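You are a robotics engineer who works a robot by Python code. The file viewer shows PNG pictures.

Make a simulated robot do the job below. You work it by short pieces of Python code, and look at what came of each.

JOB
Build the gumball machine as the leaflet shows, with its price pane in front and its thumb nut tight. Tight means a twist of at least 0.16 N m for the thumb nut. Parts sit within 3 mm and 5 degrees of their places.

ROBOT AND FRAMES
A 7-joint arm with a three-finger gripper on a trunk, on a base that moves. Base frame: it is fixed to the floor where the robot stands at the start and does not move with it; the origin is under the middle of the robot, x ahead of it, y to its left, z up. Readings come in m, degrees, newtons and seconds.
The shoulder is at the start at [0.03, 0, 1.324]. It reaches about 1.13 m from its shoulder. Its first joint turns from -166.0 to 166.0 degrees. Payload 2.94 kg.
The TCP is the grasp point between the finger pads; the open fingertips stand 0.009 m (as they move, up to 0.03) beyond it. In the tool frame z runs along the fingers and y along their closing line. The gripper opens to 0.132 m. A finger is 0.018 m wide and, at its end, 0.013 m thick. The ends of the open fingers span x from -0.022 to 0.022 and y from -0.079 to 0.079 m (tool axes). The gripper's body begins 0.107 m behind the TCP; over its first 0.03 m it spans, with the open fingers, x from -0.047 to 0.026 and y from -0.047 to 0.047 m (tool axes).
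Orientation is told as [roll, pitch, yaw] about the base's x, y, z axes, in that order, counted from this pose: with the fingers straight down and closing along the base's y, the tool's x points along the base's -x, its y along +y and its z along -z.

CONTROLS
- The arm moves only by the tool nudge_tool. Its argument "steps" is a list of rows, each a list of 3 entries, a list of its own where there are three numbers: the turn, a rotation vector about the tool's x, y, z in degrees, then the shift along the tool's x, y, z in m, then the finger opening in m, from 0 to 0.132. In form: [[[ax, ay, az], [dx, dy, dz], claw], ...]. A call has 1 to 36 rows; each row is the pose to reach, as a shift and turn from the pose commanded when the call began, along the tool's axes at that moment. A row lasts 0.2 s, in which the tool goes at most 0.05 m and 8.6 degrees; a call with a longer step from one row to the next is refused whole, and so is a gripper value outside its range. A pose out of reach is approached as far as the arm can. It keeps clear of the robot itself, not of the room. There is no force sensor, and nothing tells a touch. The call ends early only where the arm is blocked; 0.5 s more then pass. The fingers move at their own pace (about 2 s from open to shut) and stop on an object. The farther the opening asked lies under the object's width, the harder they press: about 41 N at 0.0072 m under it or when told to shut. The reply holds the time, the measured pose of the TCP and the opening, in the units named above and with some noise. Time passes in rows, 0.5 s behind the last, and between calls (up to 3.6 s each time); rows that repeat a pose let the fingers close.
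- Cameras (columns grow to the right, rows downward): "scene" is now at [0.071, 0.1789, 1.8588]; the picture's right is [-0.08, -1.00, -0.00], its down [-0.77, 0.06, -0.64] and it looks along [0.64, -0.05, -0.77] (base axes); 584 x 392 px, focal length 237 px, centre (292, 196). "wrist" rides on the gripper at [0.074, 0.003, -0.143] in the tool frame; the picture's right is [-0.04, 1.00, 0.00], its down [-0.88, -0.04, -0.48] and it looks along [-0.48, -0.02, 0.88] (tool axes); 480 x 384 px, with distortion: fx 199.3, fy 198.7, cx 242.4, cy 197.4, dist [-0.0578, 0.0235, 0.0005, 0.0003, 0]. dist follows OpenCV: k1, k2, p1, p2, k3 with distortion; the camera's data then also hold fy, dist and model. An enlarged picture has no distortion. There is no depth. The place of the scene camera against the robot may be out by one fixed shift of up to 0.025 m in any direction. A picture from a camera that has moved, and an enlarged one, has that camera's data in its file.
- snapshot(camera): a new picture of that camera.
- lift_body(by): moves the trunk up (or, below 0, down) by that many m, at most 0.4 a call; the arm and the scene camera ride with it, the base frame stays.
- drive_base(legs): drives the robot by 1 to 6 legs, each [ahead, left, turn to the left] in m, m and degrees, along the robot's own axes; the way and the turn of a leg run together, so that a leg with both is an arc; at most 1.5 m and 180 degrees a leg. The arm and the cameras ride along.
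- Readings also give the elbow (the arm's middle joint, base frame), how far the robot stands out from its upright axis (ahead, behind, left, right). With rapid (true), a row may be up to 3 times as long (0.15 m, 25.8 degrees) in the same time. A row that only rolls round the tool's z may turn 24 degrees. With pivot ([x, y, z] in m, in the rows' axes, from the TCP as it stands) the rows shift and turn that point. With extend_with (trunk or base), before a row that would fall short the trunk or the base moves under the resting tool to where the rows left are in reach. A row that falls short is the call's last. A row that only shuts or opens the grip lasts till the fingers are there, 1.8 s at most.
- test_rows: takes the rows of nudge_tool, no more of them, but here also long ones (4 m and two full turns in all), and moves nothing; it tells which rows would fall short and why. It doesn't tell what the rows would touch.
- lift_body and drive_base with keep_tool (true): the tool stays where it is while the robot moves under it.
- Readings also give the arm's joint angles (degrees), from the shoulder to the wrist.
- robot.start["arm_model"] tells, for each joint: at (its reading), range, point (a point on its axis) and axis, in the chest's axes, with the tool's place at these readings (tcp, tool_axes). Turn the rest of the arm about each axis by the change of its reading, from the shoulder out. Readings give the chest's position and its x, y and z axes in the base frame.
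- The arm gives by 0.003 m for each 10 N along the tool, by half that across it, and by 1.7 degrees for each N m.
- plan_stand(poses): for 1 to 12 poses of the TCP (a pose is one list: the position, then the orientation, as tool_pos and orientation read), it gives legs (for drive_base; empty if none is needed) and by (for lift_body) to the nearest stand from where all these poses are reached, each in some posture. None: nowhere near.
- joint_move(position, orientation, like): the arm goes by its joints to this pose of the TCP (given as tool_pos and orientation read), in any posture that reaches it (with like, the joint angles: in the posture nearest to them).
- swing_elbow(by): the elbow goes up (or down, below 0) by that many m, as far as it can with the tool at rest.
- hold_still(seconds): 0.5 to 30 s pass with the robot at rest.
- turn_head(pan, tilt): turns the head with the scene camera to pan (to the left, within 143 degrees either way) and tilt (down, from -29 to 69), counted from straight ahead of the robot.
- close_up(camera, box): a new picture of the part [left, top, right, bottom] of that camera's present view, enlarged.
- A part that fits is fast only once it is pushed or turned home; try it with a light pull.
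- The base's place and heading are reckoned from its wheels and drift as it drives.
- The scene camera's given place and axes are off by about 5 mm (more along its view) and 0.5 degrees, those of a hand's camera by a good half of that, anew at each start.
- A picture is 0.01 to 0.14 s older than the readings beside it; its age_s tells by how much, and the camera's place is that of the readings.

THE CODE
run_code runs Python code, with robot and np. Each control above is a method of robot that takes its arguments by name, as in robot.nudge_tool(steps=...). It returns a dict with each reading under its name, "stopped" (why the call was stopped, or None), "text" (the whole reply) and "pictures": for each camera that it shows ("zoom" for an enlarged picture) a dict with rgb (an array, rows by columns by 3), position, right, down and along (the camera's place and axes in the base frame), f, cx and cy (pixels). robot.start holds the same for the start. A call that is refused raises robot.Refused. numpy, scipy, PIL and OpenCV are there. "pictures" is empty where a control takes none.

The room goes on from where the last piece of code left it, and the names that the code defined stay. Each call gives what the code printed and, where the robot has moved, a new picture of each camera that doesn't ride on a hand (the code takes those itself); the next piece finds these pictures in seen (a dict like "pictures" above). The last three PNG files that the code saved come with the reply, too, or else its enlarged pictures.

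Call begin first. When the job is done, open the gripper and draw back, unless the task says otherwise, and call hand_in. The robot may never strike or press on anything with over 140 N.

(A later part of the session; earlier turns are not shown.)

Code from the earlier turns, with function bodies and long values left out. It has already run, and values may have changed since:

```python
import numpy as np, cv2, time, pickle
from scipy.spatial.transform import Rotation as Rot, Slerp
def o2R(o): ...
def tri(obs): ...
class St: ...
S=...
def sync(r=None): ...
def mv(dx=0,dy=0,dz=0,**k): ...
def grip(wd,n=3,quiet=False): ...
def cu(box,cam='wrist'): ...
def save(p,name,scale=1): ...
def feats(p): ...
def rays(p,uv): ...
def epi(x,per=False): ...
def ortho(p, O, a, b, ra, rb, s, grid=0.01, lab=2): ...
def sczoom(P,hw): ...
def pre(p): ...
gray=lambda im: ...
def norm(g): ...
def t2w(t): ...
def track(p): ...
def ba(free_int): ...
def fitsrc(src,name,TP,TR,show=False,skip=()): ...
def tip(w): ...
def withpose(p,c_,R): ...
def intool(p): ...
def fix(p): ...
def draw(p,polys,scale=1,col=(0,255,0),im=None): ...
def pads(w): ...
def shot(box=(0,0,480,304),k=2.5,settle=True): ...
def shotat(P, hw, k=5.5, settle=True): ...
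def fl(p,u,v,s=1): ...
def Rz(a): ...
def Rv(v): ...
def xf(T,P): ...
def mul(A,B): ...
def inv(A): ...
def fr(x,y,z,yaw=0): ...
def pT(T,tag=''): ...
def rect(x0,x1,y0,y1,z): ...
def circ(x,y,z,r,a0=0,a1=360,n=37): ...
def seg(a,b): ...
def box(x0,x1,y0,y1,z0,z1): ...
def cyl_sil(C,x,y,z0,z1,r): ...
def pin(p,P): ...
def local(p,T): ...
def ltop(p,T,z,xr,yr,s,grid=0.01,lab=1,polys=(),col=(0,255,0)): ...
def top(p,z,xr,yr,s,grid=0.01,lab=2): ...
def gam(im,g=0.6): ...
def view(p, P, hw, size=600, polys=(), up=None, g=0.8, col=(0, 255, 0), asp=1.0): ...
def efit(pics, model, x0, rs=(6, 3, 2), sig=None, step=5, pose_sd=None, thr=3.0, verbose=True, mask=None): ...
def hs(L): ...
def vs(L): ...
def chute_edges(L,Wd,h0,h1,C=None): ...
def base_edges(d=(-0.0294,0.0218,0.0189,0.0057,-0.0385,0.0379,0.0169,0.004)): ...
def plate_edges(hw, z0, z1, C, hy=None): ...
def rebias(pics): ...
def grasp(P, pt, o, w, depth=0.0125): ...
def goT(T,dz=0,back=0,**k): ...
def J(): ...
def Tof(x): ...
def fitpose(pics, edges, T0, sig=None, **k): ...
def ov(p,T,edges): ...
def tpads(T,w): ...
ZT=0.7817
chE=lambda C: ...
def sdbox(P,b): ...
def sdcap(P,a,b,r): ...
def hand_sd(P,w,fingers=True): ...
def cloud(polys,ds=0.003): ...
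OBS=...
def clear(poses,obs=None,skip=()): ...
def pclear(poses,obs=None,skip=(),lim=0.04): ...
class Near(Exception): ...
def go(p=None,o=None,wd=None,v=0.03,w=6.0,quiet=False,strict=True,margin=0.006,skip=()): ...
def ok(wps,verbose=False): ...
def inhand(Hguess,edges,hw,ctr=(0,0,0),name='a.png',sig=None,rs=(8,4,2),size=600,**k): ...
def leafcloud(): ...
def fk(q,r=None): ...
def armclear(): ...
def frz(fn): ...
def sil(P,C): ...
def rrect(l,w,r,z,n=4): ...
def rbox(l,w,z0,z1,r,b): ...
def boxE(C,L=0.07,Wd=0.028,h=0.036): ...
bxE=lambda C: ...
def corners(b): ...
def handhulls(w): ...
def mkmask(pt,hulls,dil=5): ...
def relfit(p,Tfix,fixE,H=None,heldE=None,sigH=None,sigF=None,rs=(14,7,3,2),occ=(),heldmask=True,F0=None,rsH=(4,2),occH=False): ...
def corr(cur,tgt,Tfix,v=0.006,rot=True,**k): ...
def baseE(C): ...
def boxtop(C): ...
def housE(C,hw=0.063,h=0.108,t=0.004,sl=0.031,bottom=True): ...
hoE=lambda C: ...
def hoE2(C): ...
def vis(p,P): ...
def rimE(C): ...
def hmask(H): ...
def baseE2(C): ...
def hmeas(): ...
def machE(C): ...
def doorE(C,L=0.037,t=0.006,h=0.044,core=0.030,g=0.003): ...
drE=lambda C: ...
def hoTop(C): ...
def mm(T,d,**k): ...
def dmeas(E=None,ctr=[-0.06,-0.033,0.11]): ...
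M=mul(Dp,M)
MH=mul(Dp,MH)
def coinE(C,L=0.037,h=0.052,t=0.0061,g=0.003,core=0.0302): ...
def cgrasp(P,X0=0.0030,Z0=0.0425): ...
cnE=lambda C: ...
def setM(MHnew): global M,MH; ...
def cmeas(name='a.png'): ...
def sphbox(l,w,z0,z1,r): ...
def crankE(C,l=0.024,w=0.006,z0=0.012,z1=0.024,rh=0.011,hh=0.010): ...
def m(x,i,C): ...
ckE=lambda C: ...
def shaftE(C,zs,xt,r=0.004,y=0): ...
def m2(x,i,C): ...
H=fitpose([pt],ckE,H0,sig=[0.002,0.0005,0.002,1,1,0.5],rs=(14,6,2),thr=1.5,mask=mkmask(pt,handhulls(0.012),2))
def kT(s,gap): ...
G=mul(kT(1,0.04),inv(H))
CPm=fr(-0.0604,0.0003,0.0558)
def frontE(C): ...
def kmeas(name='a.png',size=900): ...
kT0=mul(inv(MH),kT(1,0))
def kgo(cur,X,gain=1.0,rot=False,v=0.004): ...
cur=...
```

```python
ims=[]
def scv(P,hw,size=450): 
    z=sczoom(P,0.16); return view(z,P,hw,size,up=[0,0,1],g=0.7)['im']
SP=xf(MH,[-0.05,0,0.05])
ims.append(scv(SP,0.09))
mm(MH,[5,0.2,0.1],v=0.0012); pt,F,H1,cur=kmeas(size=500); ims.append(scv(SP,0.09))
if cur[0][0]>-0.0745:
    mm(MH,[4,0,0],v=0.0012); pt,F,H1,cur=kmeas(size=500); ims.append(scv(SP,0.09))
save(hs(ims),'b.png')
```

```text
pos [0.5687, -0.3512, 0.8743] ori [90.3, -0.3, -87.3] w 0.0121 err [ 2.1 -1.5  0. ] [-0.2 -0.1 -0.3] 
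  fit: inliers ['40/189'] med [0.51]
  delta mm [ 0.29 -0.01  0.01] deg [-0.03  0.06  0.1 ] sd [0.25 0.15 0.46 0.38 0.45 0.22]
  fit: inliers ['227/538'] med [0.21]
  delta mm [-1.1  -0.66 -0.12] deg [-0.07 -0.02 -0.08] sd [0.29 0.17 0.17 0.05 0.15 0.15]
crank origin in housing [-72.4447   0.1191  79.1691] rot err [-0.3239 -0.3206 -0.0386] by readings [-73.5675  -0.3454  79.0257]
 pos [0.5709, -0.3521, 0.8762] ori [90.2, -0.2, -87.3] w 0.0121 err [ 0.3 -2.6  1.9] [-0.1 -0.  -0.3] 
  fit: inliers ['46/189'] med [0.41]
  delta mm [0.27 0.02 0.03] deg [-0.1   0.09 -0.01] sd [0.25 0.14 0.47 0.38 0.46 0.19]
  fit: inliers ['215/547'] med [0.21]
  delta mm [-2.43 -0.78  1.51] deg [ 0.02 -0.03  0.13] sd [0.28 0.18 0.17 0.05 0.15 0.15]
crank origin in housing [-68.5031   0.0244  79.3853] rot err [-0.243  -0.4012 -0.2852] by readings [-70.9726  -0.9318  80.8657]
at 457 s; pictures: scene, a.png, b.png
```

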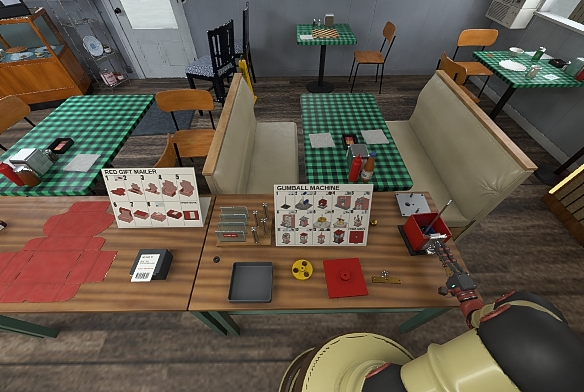

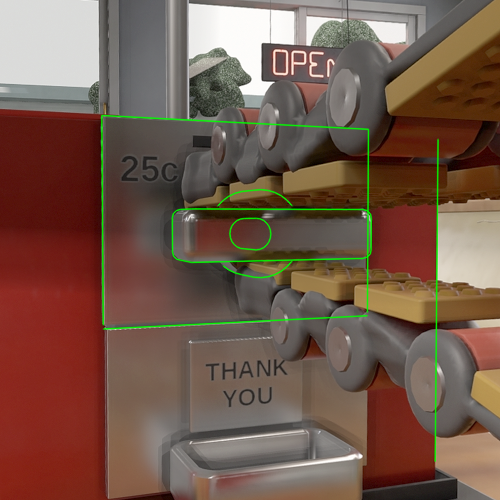

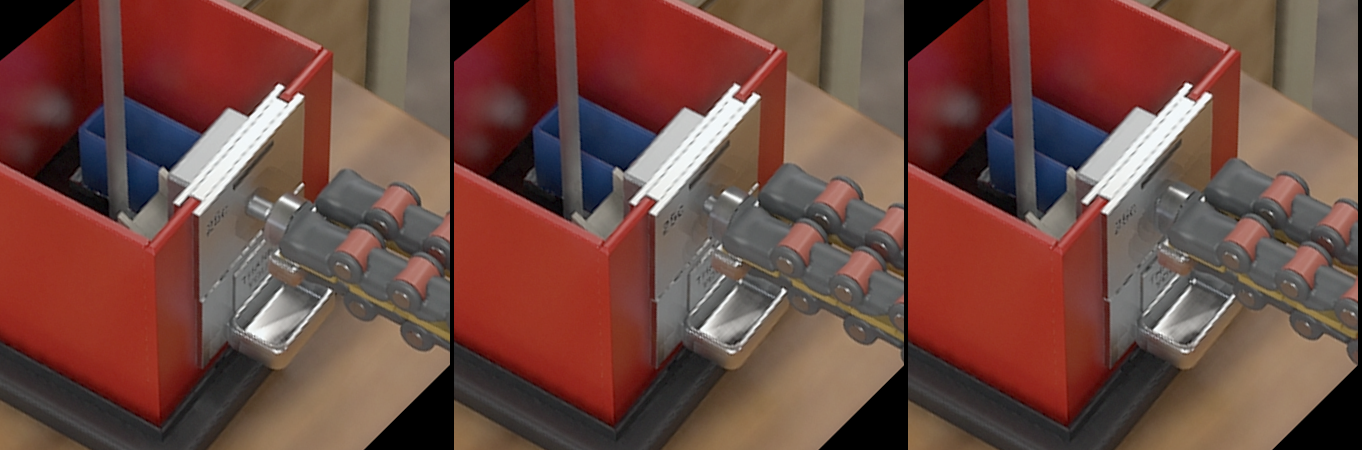

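```python
ims=[]
for d in (2.0,1.5,1.5):
    mm(MH,[d,0,0],v=0.001); pt,F,H1,cur=kmeas(size=500); ims.append(scv(SP,0.09))
save(hs(ims),'b.png')
```

```text
pos [0.5725, -0.351, 0.8743] ori [90.2, -0.3, -87.3] w 0.0121 err [-0.1 -1.6  0. ] [-0.2 -0.  -0.3] 
  fit: inliers ['49/189'] med [0.31]
  delta mm [0.27 0.02 0.02] deg [-0.1   0.09  0.02] sd [0.24 0.14 0.45 0.38 0.46 0.18]
  fit: inliers ['212/552'] med [0.22]
  delta mm [-2.2   0.38 -0.38] deg [-0.02 -0.06  0.16] sd [0.28 0.18 0.17 0.05 0.15 0.15]
crank origin in housing [-66.5766  -0.1111  79.2989] rot err [-0.2665 -0.3548 -0.2786] by readings [-68.8538   0.1217  78.8505]
 pos [0.5733, -0.3504, 0.876] ori [90.2, -0.2, -87.4] w 0.0121 err [-0.8 -1.   1.7] [-0.1 -0.  -0.4] 
  fit: inliers ['44/189'] med [0.3]
  delta mm [0.27 0.03 0.05] deg [-0.1   0.1   0.01] sd [0.25 0.15 0.45 0.38 0.46 0.18]
  fit: inliers ['213/552'] med [0.2]
  delta mm [-1.99  0.16  0.15] deg [-0.06 -0.04  0.06] sd [0.28 0.18 0.17 0.05 0.15 0.15]
crank origin in housing [-66.3283   0.3182  79.7294] rot err [-0.2246 -0.2755 -0.2642] by readings [-68.3653   0.4945  79.8326]
 pos [0.5734, -0.3503, 0.876] ori [90.2, -0.2, -87.4] w 0.0121 err [-2.2 -1.   1.7] [-0.1 -0.  -0.4] 
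  fit: inliers ['46/189'] med [0.35]
  delta mm [ 0.25  0.01 -0.  ] deg [-0.06  0.07  0.  ] sd [0.27 0.15 0.47 0.37 0.46 0.18]
  fit: inliers ['235/552'] med [0.23]
  delta mm [-1.7   0.12  0.16] deg [-0.08 -0.03 -0.09] sd [0.28 0.16 0.17 0.05 0.15 0.14]
crank origin in housing [-66.5316   0.2022  79.7277] rot err [-0.1849 -0.2614 -0.1041] by readings [-68.2753   0.5352  79.8484]
at 461 s; pictures: scene, a.png, b.png
```

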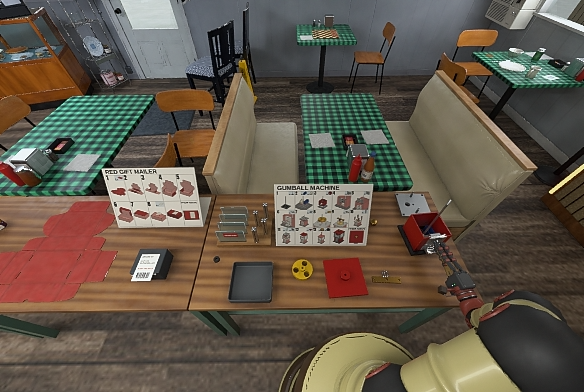

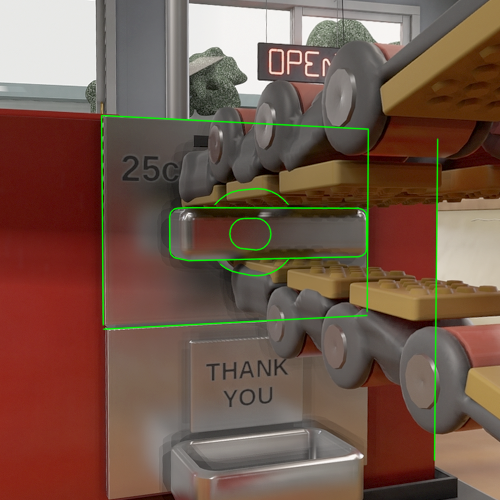

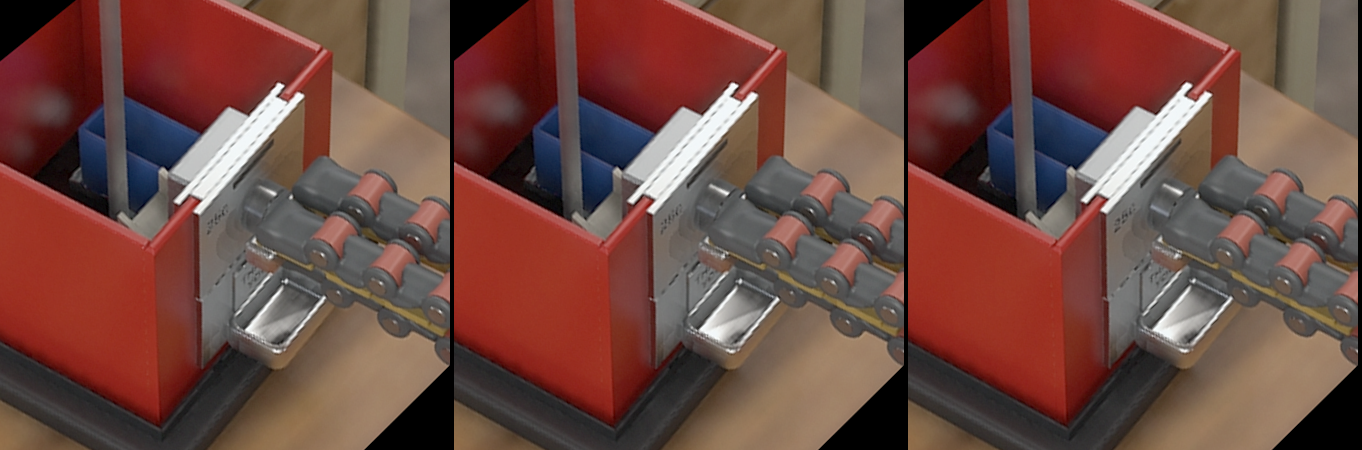

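```python
mm(MH,[-3,0,0],v=0.001); pt,F,H1,cur=kmeas(size=400)
mm(MH,[-1.8,0,0],v=0.001); pt,F,H1,cur=kmeas(size=400)
```

```text
pos [0.5733, -0.3506, 0.8757] ori [90.4, -0.2, -87.4] w 0.0121 err [ 0.7 -1.2  1.4] [-0.1 -0.2 -0.4] 
  fit: inliers ['50/189'] med [0.33]
  delta mm [ 0.27 -0.    0.03] deg [-0.07  0.09  0.01] sd [0.25 0.14 0.45 0.37 0.46 0.18]
  fit: inliers ['142/550'] med [0.23]
  delta mm [-0.86 -0.05  0.46] deg [-0.01 -0.01  0.05] sd [0.32 0.26 0.18 0.1  0.15 0.14]
crank origin in housing [-67.5947   0.7878  79.8605] rot err [-0.3299 -0.6544 -0.1819] by readings [-68.4696   0.6958  80.3038]
 pos [0.5726, -0.3504, 0.8757] ori [90.2, -0.2, -87.3] w 0.0121 err [ 1.8 -0.9  1.4] [-0.1 -0.  -0.3] 
  fit: inliers ['46/189'] med [0.33]
  delta mm [0.24 0.01 0.  ] deg [-0.07  0.07  0.02] sd [0.26 0.14 0.45 0.37 0.46 0.18]
  fit: inliers ['189/493'] med [0.2]
  delta mm [-0.51  0.06 -0.05] deg [ 0.02 -0.02  0.35] sd [0.29 0.1  0.18 0.09 0.15 0.04]
crank origin in housing [-68.197    0.8572  80.0714] rot err [-0.2794 -0.4226 -0.4979] by readings [-68.7397   0.4749  80.0046]
at 463 s; pictures: scene, a.png
```

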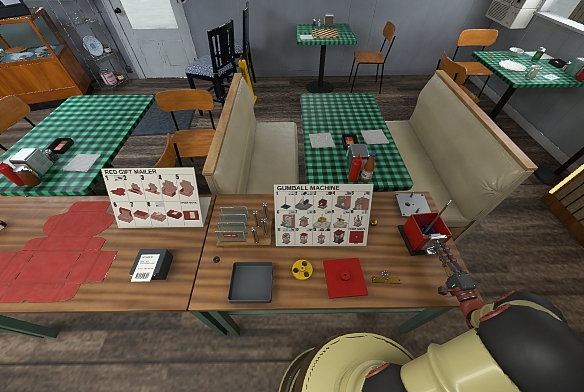

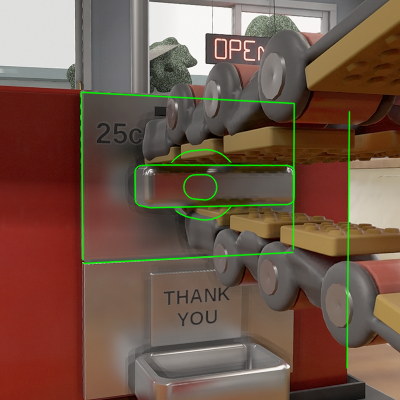

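```python
def cmp(pa,pb,P,hw):
    a=view(pa,P,hw,300)['rgb']; b=view(pb,P,hw,300)['rgb']
    s,_=cv2.phaseCorrelate(gray(a).astype(np.float32),gray(b).astype(np.float32),cv2.createHanningWindow((300,300),cv2.CV_32F)); return np.array(s)*hw*2/300*1000
A=pt; FA_=F; ia=scv(xf(MH,[-0.07,0,0.08]),0.03)
mm(MH,[5.5,0,0],v=0.001); pt,F,H1,cur=kmeas(size=400); B=pt; ib=scv(xf(MH,[-0.07,0,0.08]),0.03)
for P in ([-0.0665,0.026,0.092],[-0.068,0,0.04],[-0.09,-0.015,0.025]): print(cmp(A,B,xf(F,P),0.012))
mm(MH,[-6,0,0],v=0.001); pt,F2,H1,cur=kmeas(size=400); ic=scv(xf(MH,[-0.07,0,0.08]),0.03)
for P in ([-0.0665,0.026,0.092],[-0.068,0,0.04],[-0.09,-0.015,0.025]): print(cmp(pt,B,xf(F,P),0.012))
save(hs([ia,ib,ic]),'a.png')
```

```text
pos [0.574, -0.3509, 0.8755] ori [90.2, -0.3, -87.5] w 0.0121 err [-2.3 -1.6  1.2] [-0.2 -0.  -0.5] 
  fit: inliers ['51/189'] med [0.31]
  delta mm [ 0.27  0.01 -0.01] deg [-0.08  0.08  0.01] sd [0.25 0.14 0.45 0.37 0.46 0.18]
  fit: inliers ['151/552'] med [0.27]
  delta mm [-0.69 -0.62  0.21] deg [ 0.02 -0.01  0.09] sd [0.3  0.23 0.17 0.1  0.15 0.13]
crank origin in housing [-66.9977   0.6727  79.7914] rot err [-0.3493 -0.3244 -0.4521] by readings [-67.7017  -0.0873  79.9953]
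[0.0154 0.0113]
[-0.1111 -0.1654]
[-0.459  -0.3138]
 pos [0.5706, -0.3506, 0.8766] ori [90.3, -0.3, -87.3] w 0.0121 err [ 0.3 -1.   2.3] [-0.2 -0.1 -0.3] 
  fit: inliers ['45/189'] med [0.29]
  delta mm [0.22 0.03 0.  ] deg [-0.1   0.07 -0.02] sd [0.26 0.14 0.45 0.37 0.46 0.18]
  fit: inliers ['162/548'] med [0.56]
  delta mm [-2.28  0.93 -0.23] deg [ 0.2  -0.06  0.21] sd [0.3  0.18 0.17 0.06 0.15 0.15]
crank origin in housing [-67.8186   0.189   80.1319] rot err [-0.4626 -0.291  -0.2592] by readings [-70.185    0.5955  79.8262]
[-0.014  0.021]
[-0.18  -0.204]
[-0.5081 -0.3802]
at 468 s; pictures: scene, a.png
```

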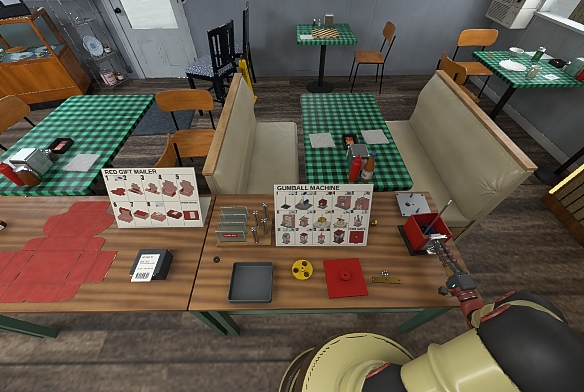

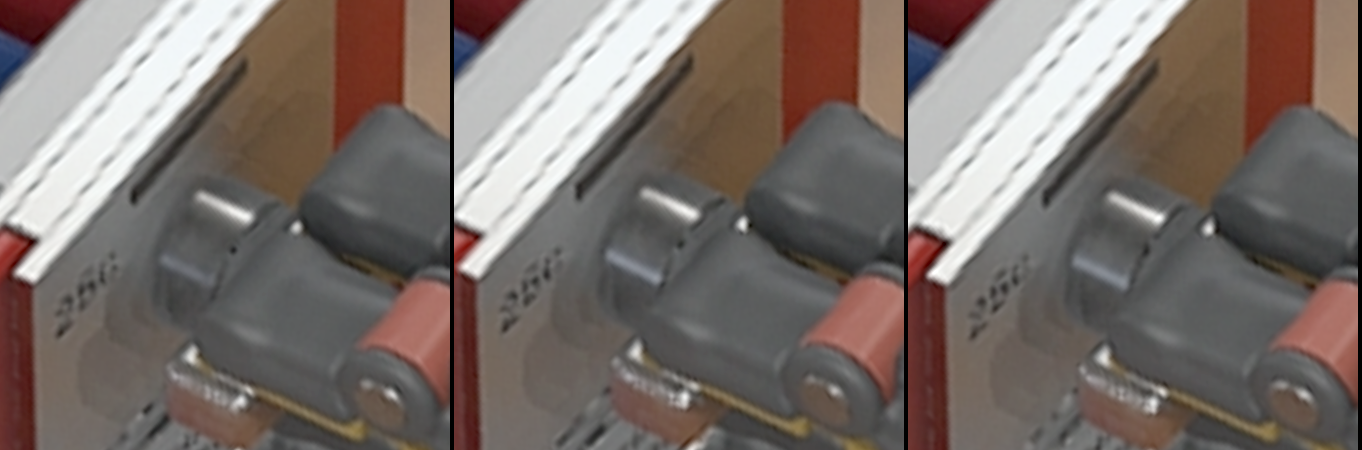

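```python
mm(MH,[2.8,0,0.8],v=0.001); grip(0.03,3); HELD=None
mm(MH,[-45,0,0],v=0.01); grip(0.09,3,quiet=True)
p=shotat(xf(MH,[-0.066,0,0.06]),0.09,k=5.75); pt=intool(p)
F=mul(inv(p['T']),MH)
save(view(pt,xf(F,[-0.07,0,0.06]),0.085,900,polys=ov(pt,F,frontE)[:2]+ov(pt,mul(F,kT0),ckE)+ov(pt,F,machE),up=F[1][:,2],g=0.7)['im'],'a.png')
```

```text
pos [0.5722, -0.3509, 0.8773] ori [90.2, -0.3, -87.3] w 0.0121 err [-0.9 -1.5  2.2] [-0.2 -0.  -0.3] 
 pos [0.5723, -0.3507, 0.8773] ori [90.2, -0.3, -87.3] w 0.0299 err [-0.8 -1.3  2.2] [-0.2 -0.  -0.3] 
 pos [0.5301, -0.3512, 0.8778] ori [90.2, -0.3, -87.3] w 0.0299 err [1.9 0.3 2.7] [-0.2 -0.  -0.3]
at 474 s; pictures: scene, a.png
```

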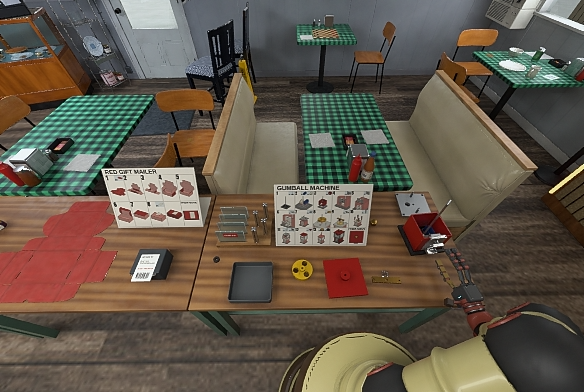

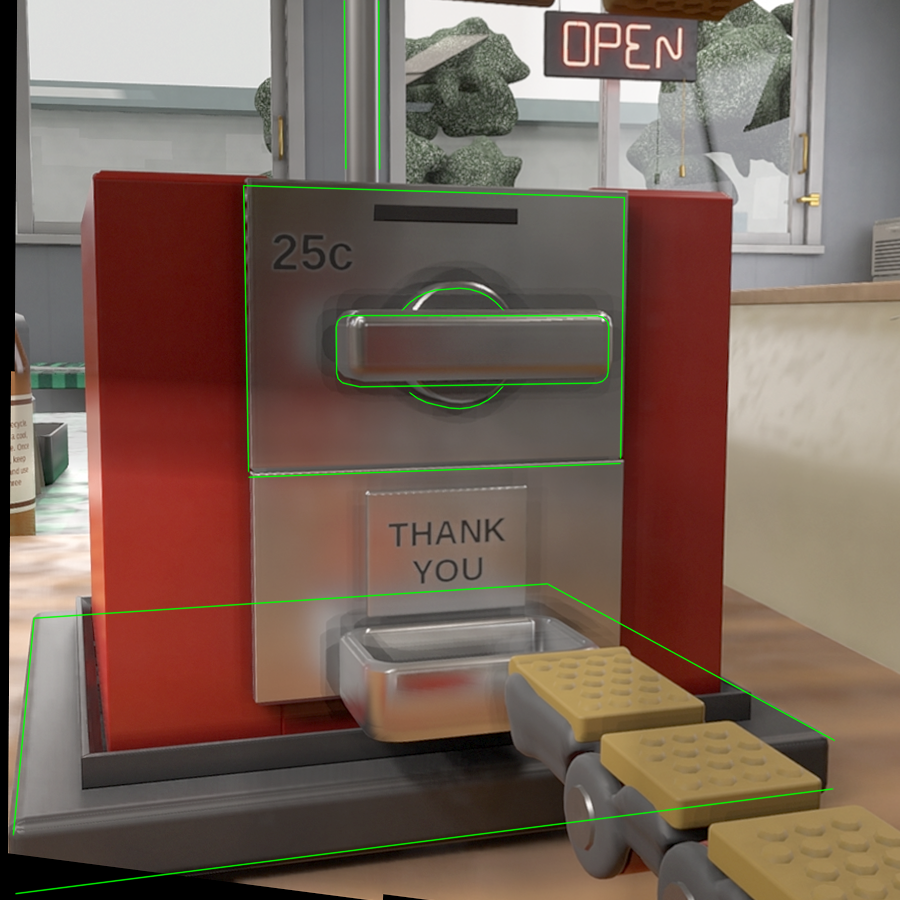

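```python
del OBS['tray2']
OBS['front']=(cloud([xf(MH,e) for e in box(-0.094,-0.066,-0.024,0.024,0.011,0.09)]),0.001)
mv(dx=-0.02,dz=0.1,quiet=True); go([0.48,-0.3,1.05],[0,0,-90],quiet=True); go([0.5,-0.05,1.13],[0,0,0],quiet=True); J()
r=robot.drive_base(legs=[[-0.012,-0.27,0]]); sync(r); print(r['robot x, y, heading'],r['tool_pos']); grip(0.132,quiet=True)
go([0.56,-0.33,0.98],[0,0,0]); VM=[shotat(xf(M,[0,0,0.05]),0.12,k=5)]
go([0.57,-0.24,1.0],[0,0,-30],quiet=True);go([0.65,-0.23,1.0],[0,0,-75]); VM.append(shotat(xf(M,[0,0,0.05]),0.12,k=5))
go([0.87,-0.27,0.95],[0,0,-95]); armclear(); DK=np.array([0.885,-0.39,0.80]); VD=[shotat(DK,0.11,k=5)]
def m(x,i,C):
    T=fr(*x[:4]); Cl=frz(lambda: xf(inv(T),C)); B=mul(T,(x[4:7],Rv(x[7:10])))
    return [xf(T,e) for e in machE(Cl)]+[xf(B,e) for e in housE(frz(lambda: xf(inv(B),C)),0.0627,0.1088,0.005,0.0309,False)[:-2]]
x=efit(VM,m,np.r_[M[0],2.6,0,0,0.001,np.zeros(3)],rs=(25,12,6,3,2),pose_sd=0.0005,sig=[.006]*3+[2]+[.001]*3+[0.5]*3); print(x[:3],x[3],x[4:7]*1000,x[7:]); xM=x
save(hs([view(v,xf(M,[0,0,0.05]),0.13,600,polys=m(x,2,v['position']))['im'] for v in efit.cams]),'a.png')
Q=[view(VD[0],DK,0.11,900)]; save(Q[0]['im'],'b.png')
```

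```text
[24.8, -16.0, 40.9, 105.7, 0.3, 49.3, -24.0] [0.191, 0.0876, 1.6395]
[0.0844, -0.1564, 1.0] [0.4925, -0.3168, 1.1315]
 pos [0.5591, -0.3299, 0.9783] ori [0.2, 0.1, 0.2] w 0.1316 err [-0.9  0.1 -1.7] [0.2 0.1 0.2] 
 pos [0.6496, -0.2305, 0.9992] ori [0.2, -0.1, -74.8] w 0.1316 err [-0.4 -0.5 -0.8] [-0.  -0.2  0.2] 
 pos [0.8689, -0.2703, 0.9515] ori [-0.1, 0.2, -95.1] w 0.1316 err [-1.1 -0.3  1.5] [ 0.2  0.1 -0.1] 
  arm clear {} joints [9.8, 46.6, 26.9, 49.4, 0.3, 56.8, 85.9] chest z 1.2368
  fit: inliers ['417/751', '459/722'] med [0.43, 0.22]
  cam shifts mm [[0.26, -0.02, 0.1], [-0.25, -0.0, -0.11]]
[ 0.6813 -0.3423  0.7964] 2.5118454754836246 [-0.2969  0.4386  0.8866] [ 0.0396 -0.0039  0.289 ]
at 499 s; pictures: scene, a.png, b.png
```

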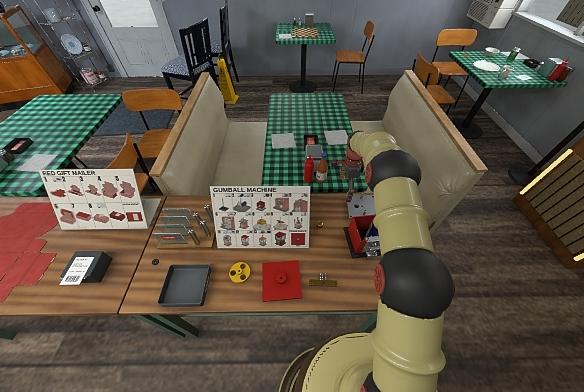

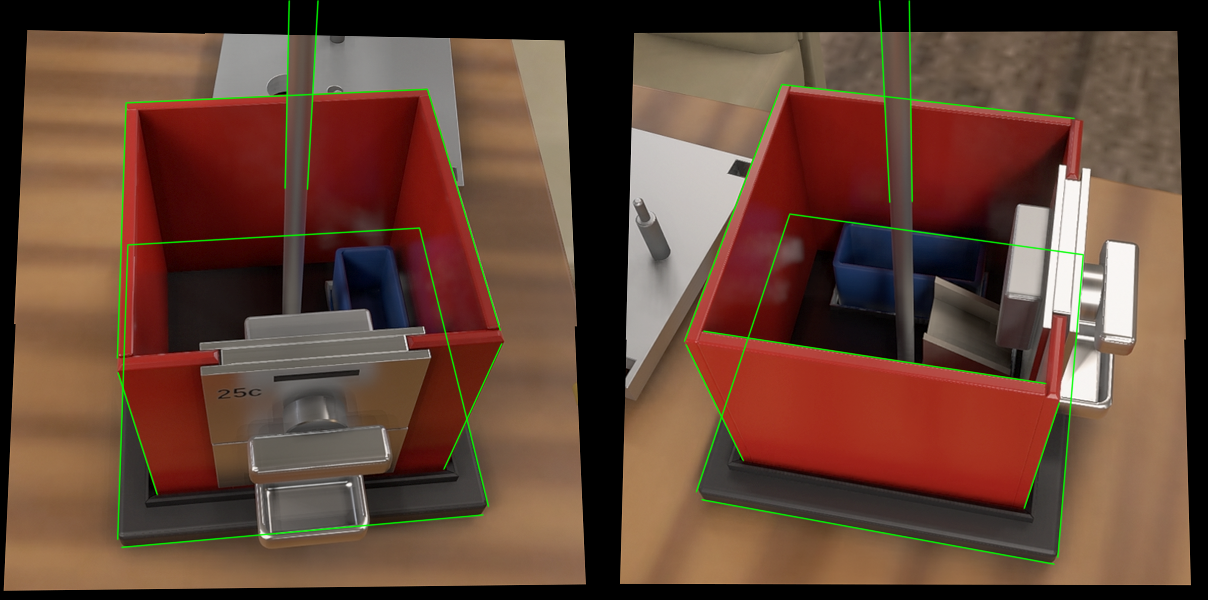

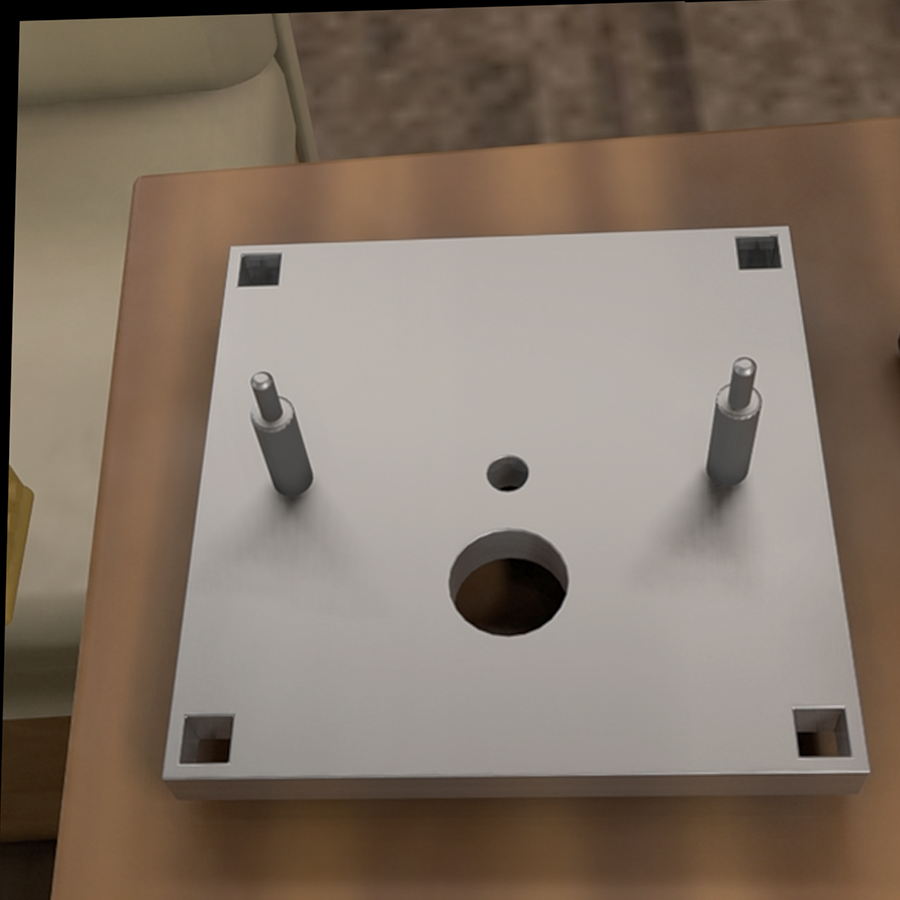

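```python
Mn=fr(*xM[:4]); Dn=mul(Mn,inv(M))
for k in ('rod','housing','chute','front','leaf','tray','rack','printer'): OBS[k]=(xf(Dn,OBS[k][0]),OBS[k][1])
M=Mn; MH=mul(M,fr(-0.0003,0.0004,0.0009,0.2))
go([0.88,-0.27,0.85],[0,-45,-95]); armclear(); VD.append(shotat(DK,0.11,k=5))
Q.append(view(VD[1],DK,0.11,1100,asp=0.7,g=0.7)); save(Q[1]['im'],'a.png')
```

```text
pos [0.8806, -0.27, 0.8487] ori [-0.2, -44.8, -95.1] w 0.1316 err [ 0.6  0.  -1.3] [ 0.2  0.1 -0.2] 
  arm clear {'leaf': -17} joints [-4.2, 68.1, 24.7, 35.3, -47.6, 69.9, 124.8] chest z 1.236
at 502 s; pictures: scene, a.png
```

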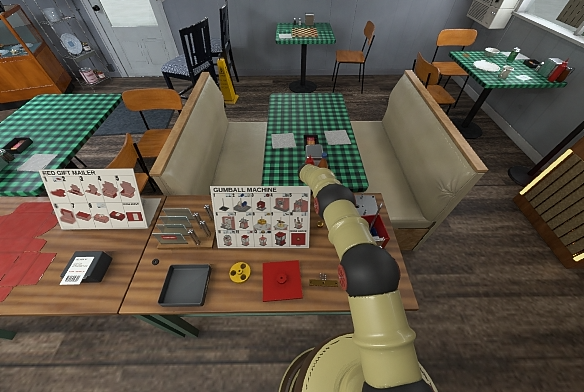

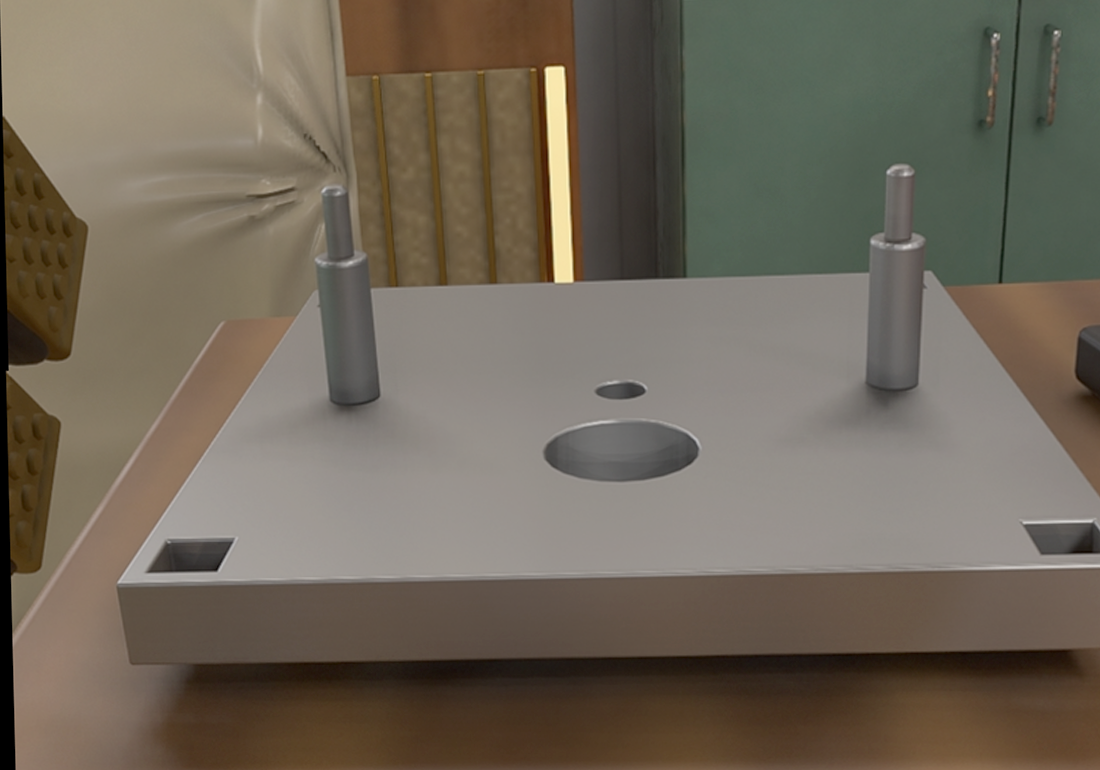

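```python
z=sczoom([0.8,-0.1,1.0],0.3); i1=z['rgb']
go([0.88,-0.31,0.93],[0,-30,-95],v=0.02); armclear()
z2=sczoom([0.8,-0.1,1.0],0.3)
save(hs([i1,z2['rgb']]),'a.png',1.3)
```

```text
pos [0.8804, -0.3113, 0.9302] ori [-0.1, -30.2, -94.8] w 0.1316 err [ 0.4 -1.3  0.2] [-0.2  0.1  0.1] 
  arm clear {} joints [2.7, 53.4, 26.7, 44.4, -34.6, 61.7, 111.4] chest z 1.2359
at 504 s; pictures: scene, a.png
```

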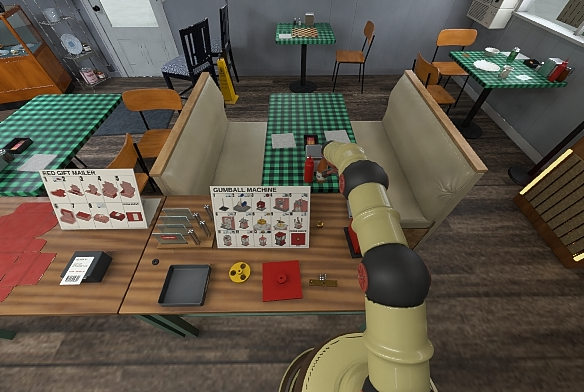

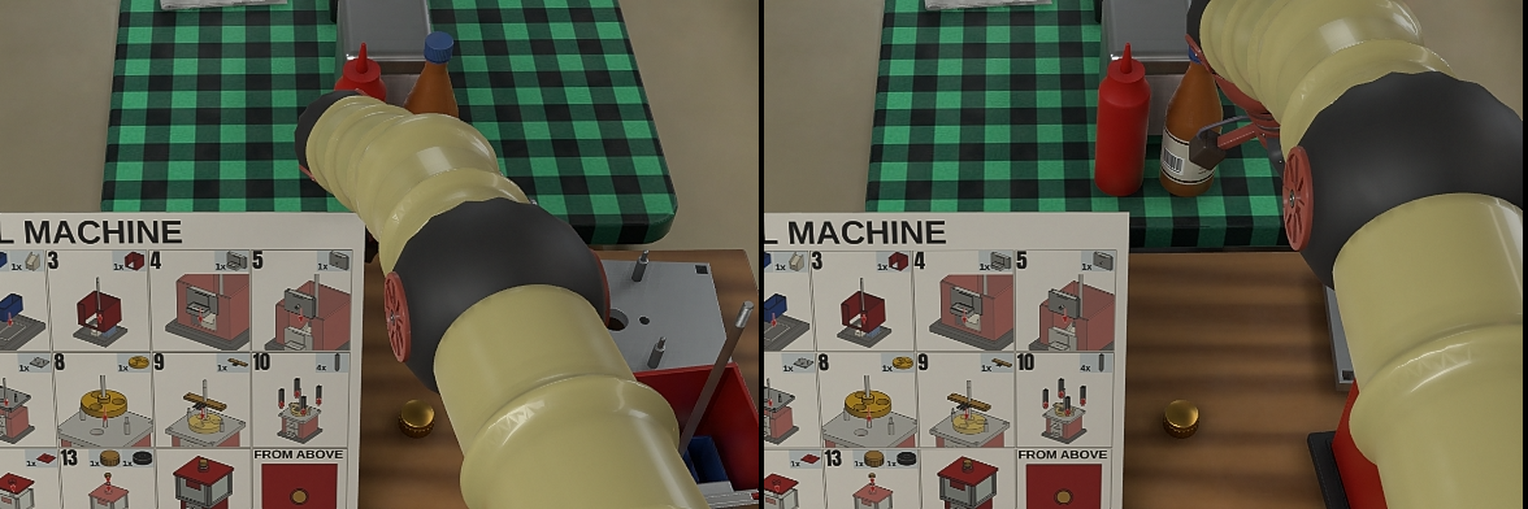

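```python
s7=open('lib7.py').read()
s7=s7.replace("            for k,d in hand_sd(Q,w).items():","            for k,d in hand_sd(Q,w).items():").replace("            Q=(P-p)@R; Q=Q[","""            wc=p-R[:,2]*0.268; sh=np.array(S.r['chest position']); el=np.array(S.r['elbow']); u=(wc-sh)*[1,1,0]; u/=np.linalg.norm(u)
            e2=sh*[1,1,0]+u*np.linalg.norm((el-sh)[:2])+[0,0,el[2]]; dd=e2-wc; dd/=np.linalg.norm(dd); dd=dd-[0,0,0.12]; dd/=np.linalg.norm(dd)
            df=np.minimum(sdcap(P,wc,wc+dd*0.1,0.045),sdcap(P,wc+dd*0.14,wc+dd*0.35,0.06)).min()-r
            if df<best[0]: best=(df,'forearm',i)
            Q=(P-p)@R; Q=Q[""")
open('lib7.py','w').write(s7); exec(s7)
X=[]
for nme,a,b in [('FL',(163,779),(117,585)),('BL',(231,246),(316,291)),('BR',(789,226),(931,271)),('pinL',(261,379),(334,189)),('pinR',(744,365),(900,168)),('hole',(508,473),(621,390)),('big',(508,582),(622,450)),('FLbot',(176,798),(130,663)),('shR',(738,401),(897,241)),('sqFL',(235,713),(237,538))]:
    P,e=tri([(Q[0],*a),(Q[1],*b)]); X.append(P); print(nme,P,round(e[0],4))
X=np.array(X); d=X[3]-X[4]; yaw=np.degrees(np.arctan2(d[1],d[0]))-90; Pd=fr(*X[5],yaw); pT(Pd); print(xf(inv(Pd),X)*1000)
```

```text
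FL [ 0.954  -0.3139  0.8014] 0.0
BL [ 0.9379 -0.4629  0.8012] 0.0001
BR [ 0.7894 -0.4464  0.8016] 0.0001
pinL [ 0.9235 -0.3862  0.8429] 0.0
pinR [ 0.8203 -0.3747  0.8432] 0.0
hole [ 0.8717 -0.3804  0.8015] 0.0
big [ 0.8749 -0.3514  0.8014] 0.0001
FLbot [ 0.9542 -0.3143  0.7879] 0.0001
shR [ 0.8202 -0.3748  0.8295] 0.0
sqFL [ 0.9382 -0.3272  0.8013] 0.0
 [ 871.66 -380.44  801.49] [  0.     0.   -96.35]
[[-75.2315  74.4359  -0.1106]
 [ 74.591   74.9355  -0.3069]
 [ 74.6039 -74.4487   0.1025]
 [ -0.0005  52.1991  41.3804]
 [ -0.0005 -51.7026  41.7098]
 [  0.       0.       0.    ]
 [-29.2044  -0.0058  -0.0946]
 [-74.8182  74.7614 -13.6287]
 [  0.1013 -51.7613  28.0385]
 [-60.2808  60.2806  -0.2373]]
at 504 s; pictures: none, as the robot has not moved
```

```python
def pinE(C,y):
    lo=np.vstack([circ(0,y,z,0.005,0,345,24) for z in(0,0.0275)]); s=sil(lo,C)
    return cyl_sil(C,0,y,0.003,0.026,0.005)+cyl_sil(C,0,y,0.031,0.040,0.0025)
def deckE(C,hw=0.0748,sq=0.066,sh=0.0057,rb=0.013,xb=-0.029,rh=0.005,pins=True,holes=True):
    E=plate_edges(hw,-0.0138,0,C)
    for sx in(-1,1):
        for sy in(-1,1): E.append(rect(sx*sq-sh,sx*sq+sh,sy*sq-sh,sy*sq+sh,0))
    if holes: E+=[circ(xb,0,0,rb),circ(0,0,0,rh,n=19)]
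    if pins: E+=pinE(C,0.052)+pinE(C,-0.052)
    return E
def m(x,i,C):
    T=fr(*x[:4]); return [xf(T,e) for e in deckE(frz(lambda: xf(inv(T),C)),*x[4:])]
x=efit(VD,m,[0.8717,-0.3804,0.8015,-96.35,0.0748,0.066,0.0057,0.013,-0.029,0.005],rs=(6,3,2),pose_sd=0.0005,sig=[.01]*3+[5]+[.002]*6); print(x*1000,efit.sd*1000)
Pd=fr(*x[:4]); Dd=x[4:]; dkE=lambda C: deckE(C,*Dd)
save(hs([view(v,xf(Pd,[0,0,0]),0.105,700,polys=m(x,0,v['position']))['im'] for v in efit.cams]),'a.png')
def dgrasp(P,th=33,h=0.017,d=0.007,xo=0.0065):
    R=o2R([0,-th,0]); return mul(P,(np.array([0,0,h])-R[:,0]*xo-R[:,2]*(tip(0.114)-d),R))
Gd=dgrasp(Pd); print('corner',xf(mul(inv(Pd),Gd),[0.022,0,tip(0.114)]))
pclear([(Gd[0],Gd[1],0.114)],lim=0.1)
Gt=dgrasp(mul(MH,fr(0,0,0.123))); pclear([(Gt[0]+[0,0,dz],Gt[1],0.114) for dz in np.arange(0,0.18,0.02)],lim=0.1)
```

```text
fit: inliers ['497/507', '466/560'] med [0.16, 0.19]
  cam shifts mm [[-0.01, -0.12, -0.0], [0.01, 0.12, 0.0]]
[   871.8129   -380.5086    801.3432 -96161.1799     74.818      66.0349      5.4617     13.5633    -29.0707      4.9283] [ 0.394   0.4463  0.4376 51.6251  0.0982  0.1061  0.0724  0.1203  0.194   0.1768]
corner [-0.0092  0.      0.0027]
  clear {'rod': (np.float64(95.4), 'forearm', 0), 'housing': (np.float64(52.7), 'fing', 0)}
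  clear {'rod': (np.float64(18.7), 'box', 0), 'chute': (np.float64(86.0), 'fing', 0), 'housing': (np.float64(17.4), 'fing', 0), 'front': (np.float64(73.4), 'fing', 0)}
at 504 s; pictures: a.png
```

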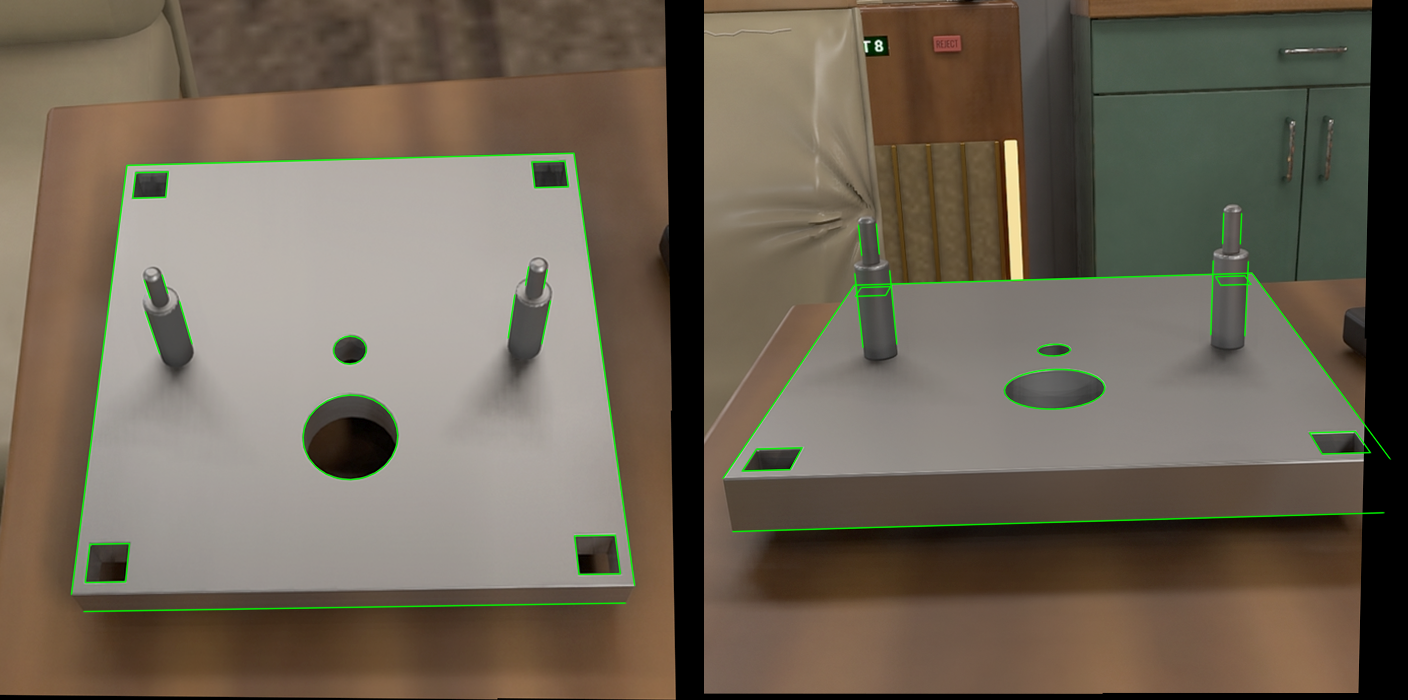

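```python
Gd=dgrasp(Pd,31); goT(Gd,dz=0.03,v=0.015); armclear()
p=shotat(DK,0.11,k=5); P1=fitpose([p],dkE,Pd,sig=[0.002,0.002,0.002,0.1,0.1,0.3],rs=(12,5,2),mask=mkmask(local(p,p['T']),handhulls(0.132)))
Pv=vis(p,P1); pT(Pv); assert np.linalg.norm(Pv[0]-Pd[0])<0.004
Pv=(Pv[0],Pd[1]); Gd=dgrasp(Pv,31); goT(Gd,v=0.008); armclear()
grip(0.10,5); mv(dz=0.008,v=0.002); mv(dz=0.02,v=0.006)
def dkhand(H0,name='a.png',sig=[0.003]*3+[4]*3,rs=(25,12,5,2)):
    p=shotat(xf(mul((S.p,S.R),H0),[[0.06,0,0],[-0.07,0,0]]),0.085,k=4); pt=intool(p)
    H=fitpose([pt],dkE,H0,sig=sig,rs=rs,mask=mkmask(pt,handhulls(0.114)))
    if name: save(view(pt,xf(H,[-0.01,0,0]),0.11,900,polys=ov(pt,H,dkE),asp=0.75)['im'],name)
    return p,pt,H
p,pt,H=dkhand(mul(inv(Gd),Pv))
```

```text
pos [0.8707, -0.3804, 0.8608] ori [0.2, -30.6, -96.0] w 0.1316 err [-1.1  0.1 -0.1] [ 0.4 -0.2  0.3] 
  arm clear {} joints [7.7, 59.9, 27.1, 41.1, -37.3, 57.0, 111.4] chest z 1.237
  fit: inliers ['838/1049'] med [0.17]
  delta mm [ 0.03 -1.05  0.61] deg [ 0.02 -0.05  0.05] sd [0.03 0.02 0.04 0.04 0.03 0.02]
 [ 870.8  -380.85  801.94] [ -0.11  -0.44 -96.33]
 pos [0.8687, -0.3798, 0.83] ori [0.1, -30.6, -96.0] w 0.1316 err [-2.1  1.1 -1.5] [ 0.4 -0.1  0.2] 
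  arm clear {'leaf': 96, 'rod': 98} joints [7.7, 63.0, 26.9, 39.4, -37.8, 56.1, 112.3] chest z 1.237
 pos [0.8718, -0.3789, 0.8318] ori [0.1, -30.6, -96.0] w 0.1139 err [1.  2.  0.3] [ 0.4 -0.1  0.2] 
 pos [0.8714, -0.3789, 0.8414] ori [0.1, -30.6, -96.0] w 0.1139 err [0.6 2.  1.9] [ 0.4 -0.1  0.2] 
 pos [0.8712, -0.3813, 0.8594] ori [0.1, -30.6, -96.0] w 0.1139 err [ 0.4 -0.4 -0.1] [ 0.4 -0.1  0.2] 
  fit: inliers ['606/907'] med [0.24]
  delta mm [ 0.84  0.13 -0.26] deg [-0.08 -0.43 -0.24] sd [0.03 0.04 0.05 0.07 0.04 0.04]
at 515 s; pictures: scene, a.png
```

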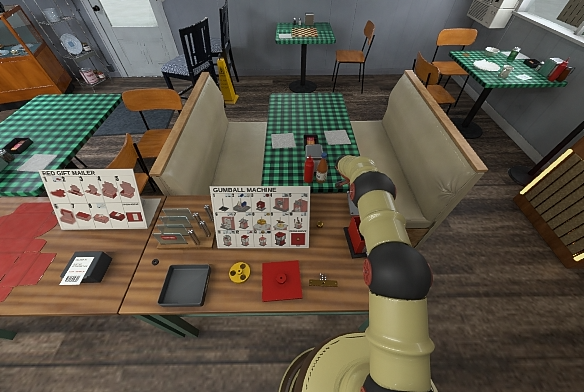

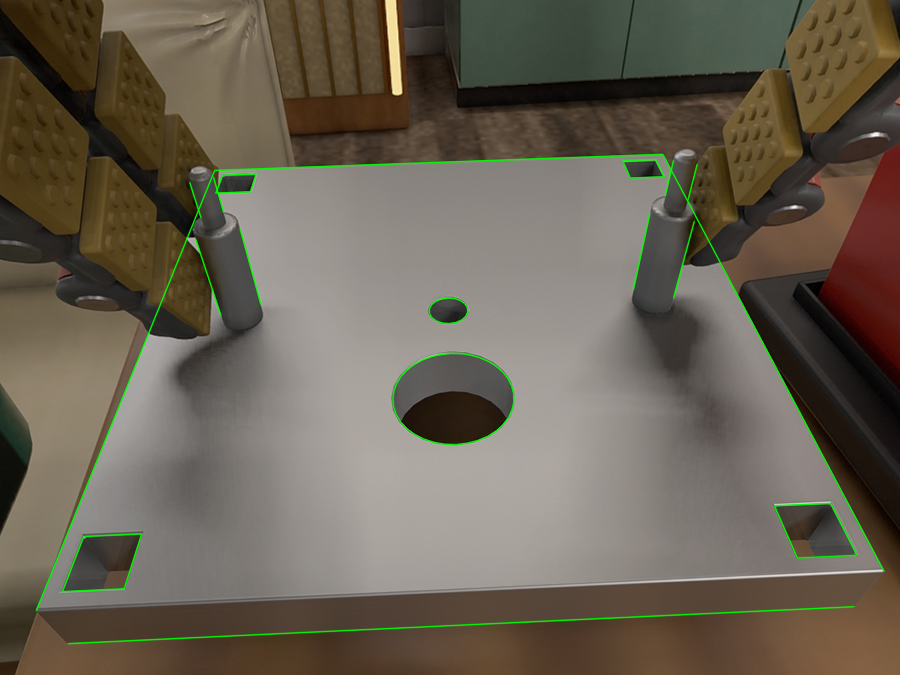

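```python
HELD=(H,[-0.075,0.075,-0.075,0.075,-0.02,0])
def DT(z): return (xf(M,[0,0,z]),MH[1])
G=mul(DT(0.278+0.042),inv(H))
go([0.875,-0.37,1.0],quiet=True,v=0.025); go([0.85,-0.35,G[0][2]+0.01],quiet=True,v=0.025); armclear()
go([0.72,-0.33,G[0][2]+0.005],Rz(-45)@G[1],quiet=True,v=0.02,w=4); J(); goT(G,v=0.02,w=4); armclear()
def rodE(C): 
    P=np.vstack([circ(0,0,z,r,0,345,24) for z,r in((0.26,0.004),(0.2768,0.004),(0.278,0.0028))]); return [sil(P,C)]
def lowE(C):
    Ch=xf(inv(mul(inv(M),MH)),C)
    return plate_edges(0.0797,-0.0118,-0.0015,C)[:2]+plate_edges(0.0797,-0.0118,-0.0015,C)[3:]+[xf(mul(inv(M),MH),e) for e in housE(Ch,0.0627,0.1088,0.005,0.0309,False)[:-2]]
p=shot(box=(120,0,365,260),k=4); pt=intool(p)
H1=fitpose([pt],dkE,H,sig=[0.001]*3+[2]*3,rs=(10,5,2),mask=mkmask(pt,handhulls(0.114)))
F=fitpose([pt],lowE,mul(inv(p['T']),M),sig=[0.001]*3+[0.08,0.08,0.2],rs=(8,4,2),mask=mkmask(pt,handhulls(0.114)+[xf(H1,corners(HELD[1]))]))
cur=mul(inv(F),H1); pT(cur,'deck in machine'); pT(mul(inv(M),mul(p['T'],H1)),'by readings')
save(hs([draw(pt,ov(pt,F,lowE))[::-1,::-1],view(pt,xf(H1,[-0.029,0,0]),0.02,500,polys=ov(pt,F,rodE))['im']]),'a.png')
```

```text
arm clear {} joints [5.6, 35.5, 23.2, 52.1, -32.3, 72.4, 102.0] chest z 1.2366
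[10.8, -1.2, 37.2, 93.6, -35.1, 27.9, 60.4] [0.2736, -0.1816, 1.6169]
 pos [0.6802, -0.3436, 1.1458] ori [0.3, -30.8, 2.7] w 0.1139 err [-0.5 -1.1 -0.4] [ 0.2 -0.2 -0.1] 
  arm clear {} joints [25.9, -5.5, 38.4, 99.2, 36.2, 24.5, -58.2] chest z 1.2372
  fit: inliers ['620/908'] med [0.27]
  delta mm [-0.17 -0.01  0.11] deg [0.06 0.1  0.03] sd [0.04 0.03 0.05 0.07 0.04 0.04]
  fit: inliers ['122/552'] med [0.36]
  delta mm [ 0.02 -0.07 -1.78] deg [ 0.07 -0.    0.11] sd [1.   0.14 0.42 0.07 0.08 0.15]
deck in machine [ -1.41  -0.3  321.89] [ 0.13 -0.04 -0.11]
by readings [ -1.4   -0.77 320.11] [ 0.2  -0.04  0.  ]
at 527 s; pictures: scene, a.png
```

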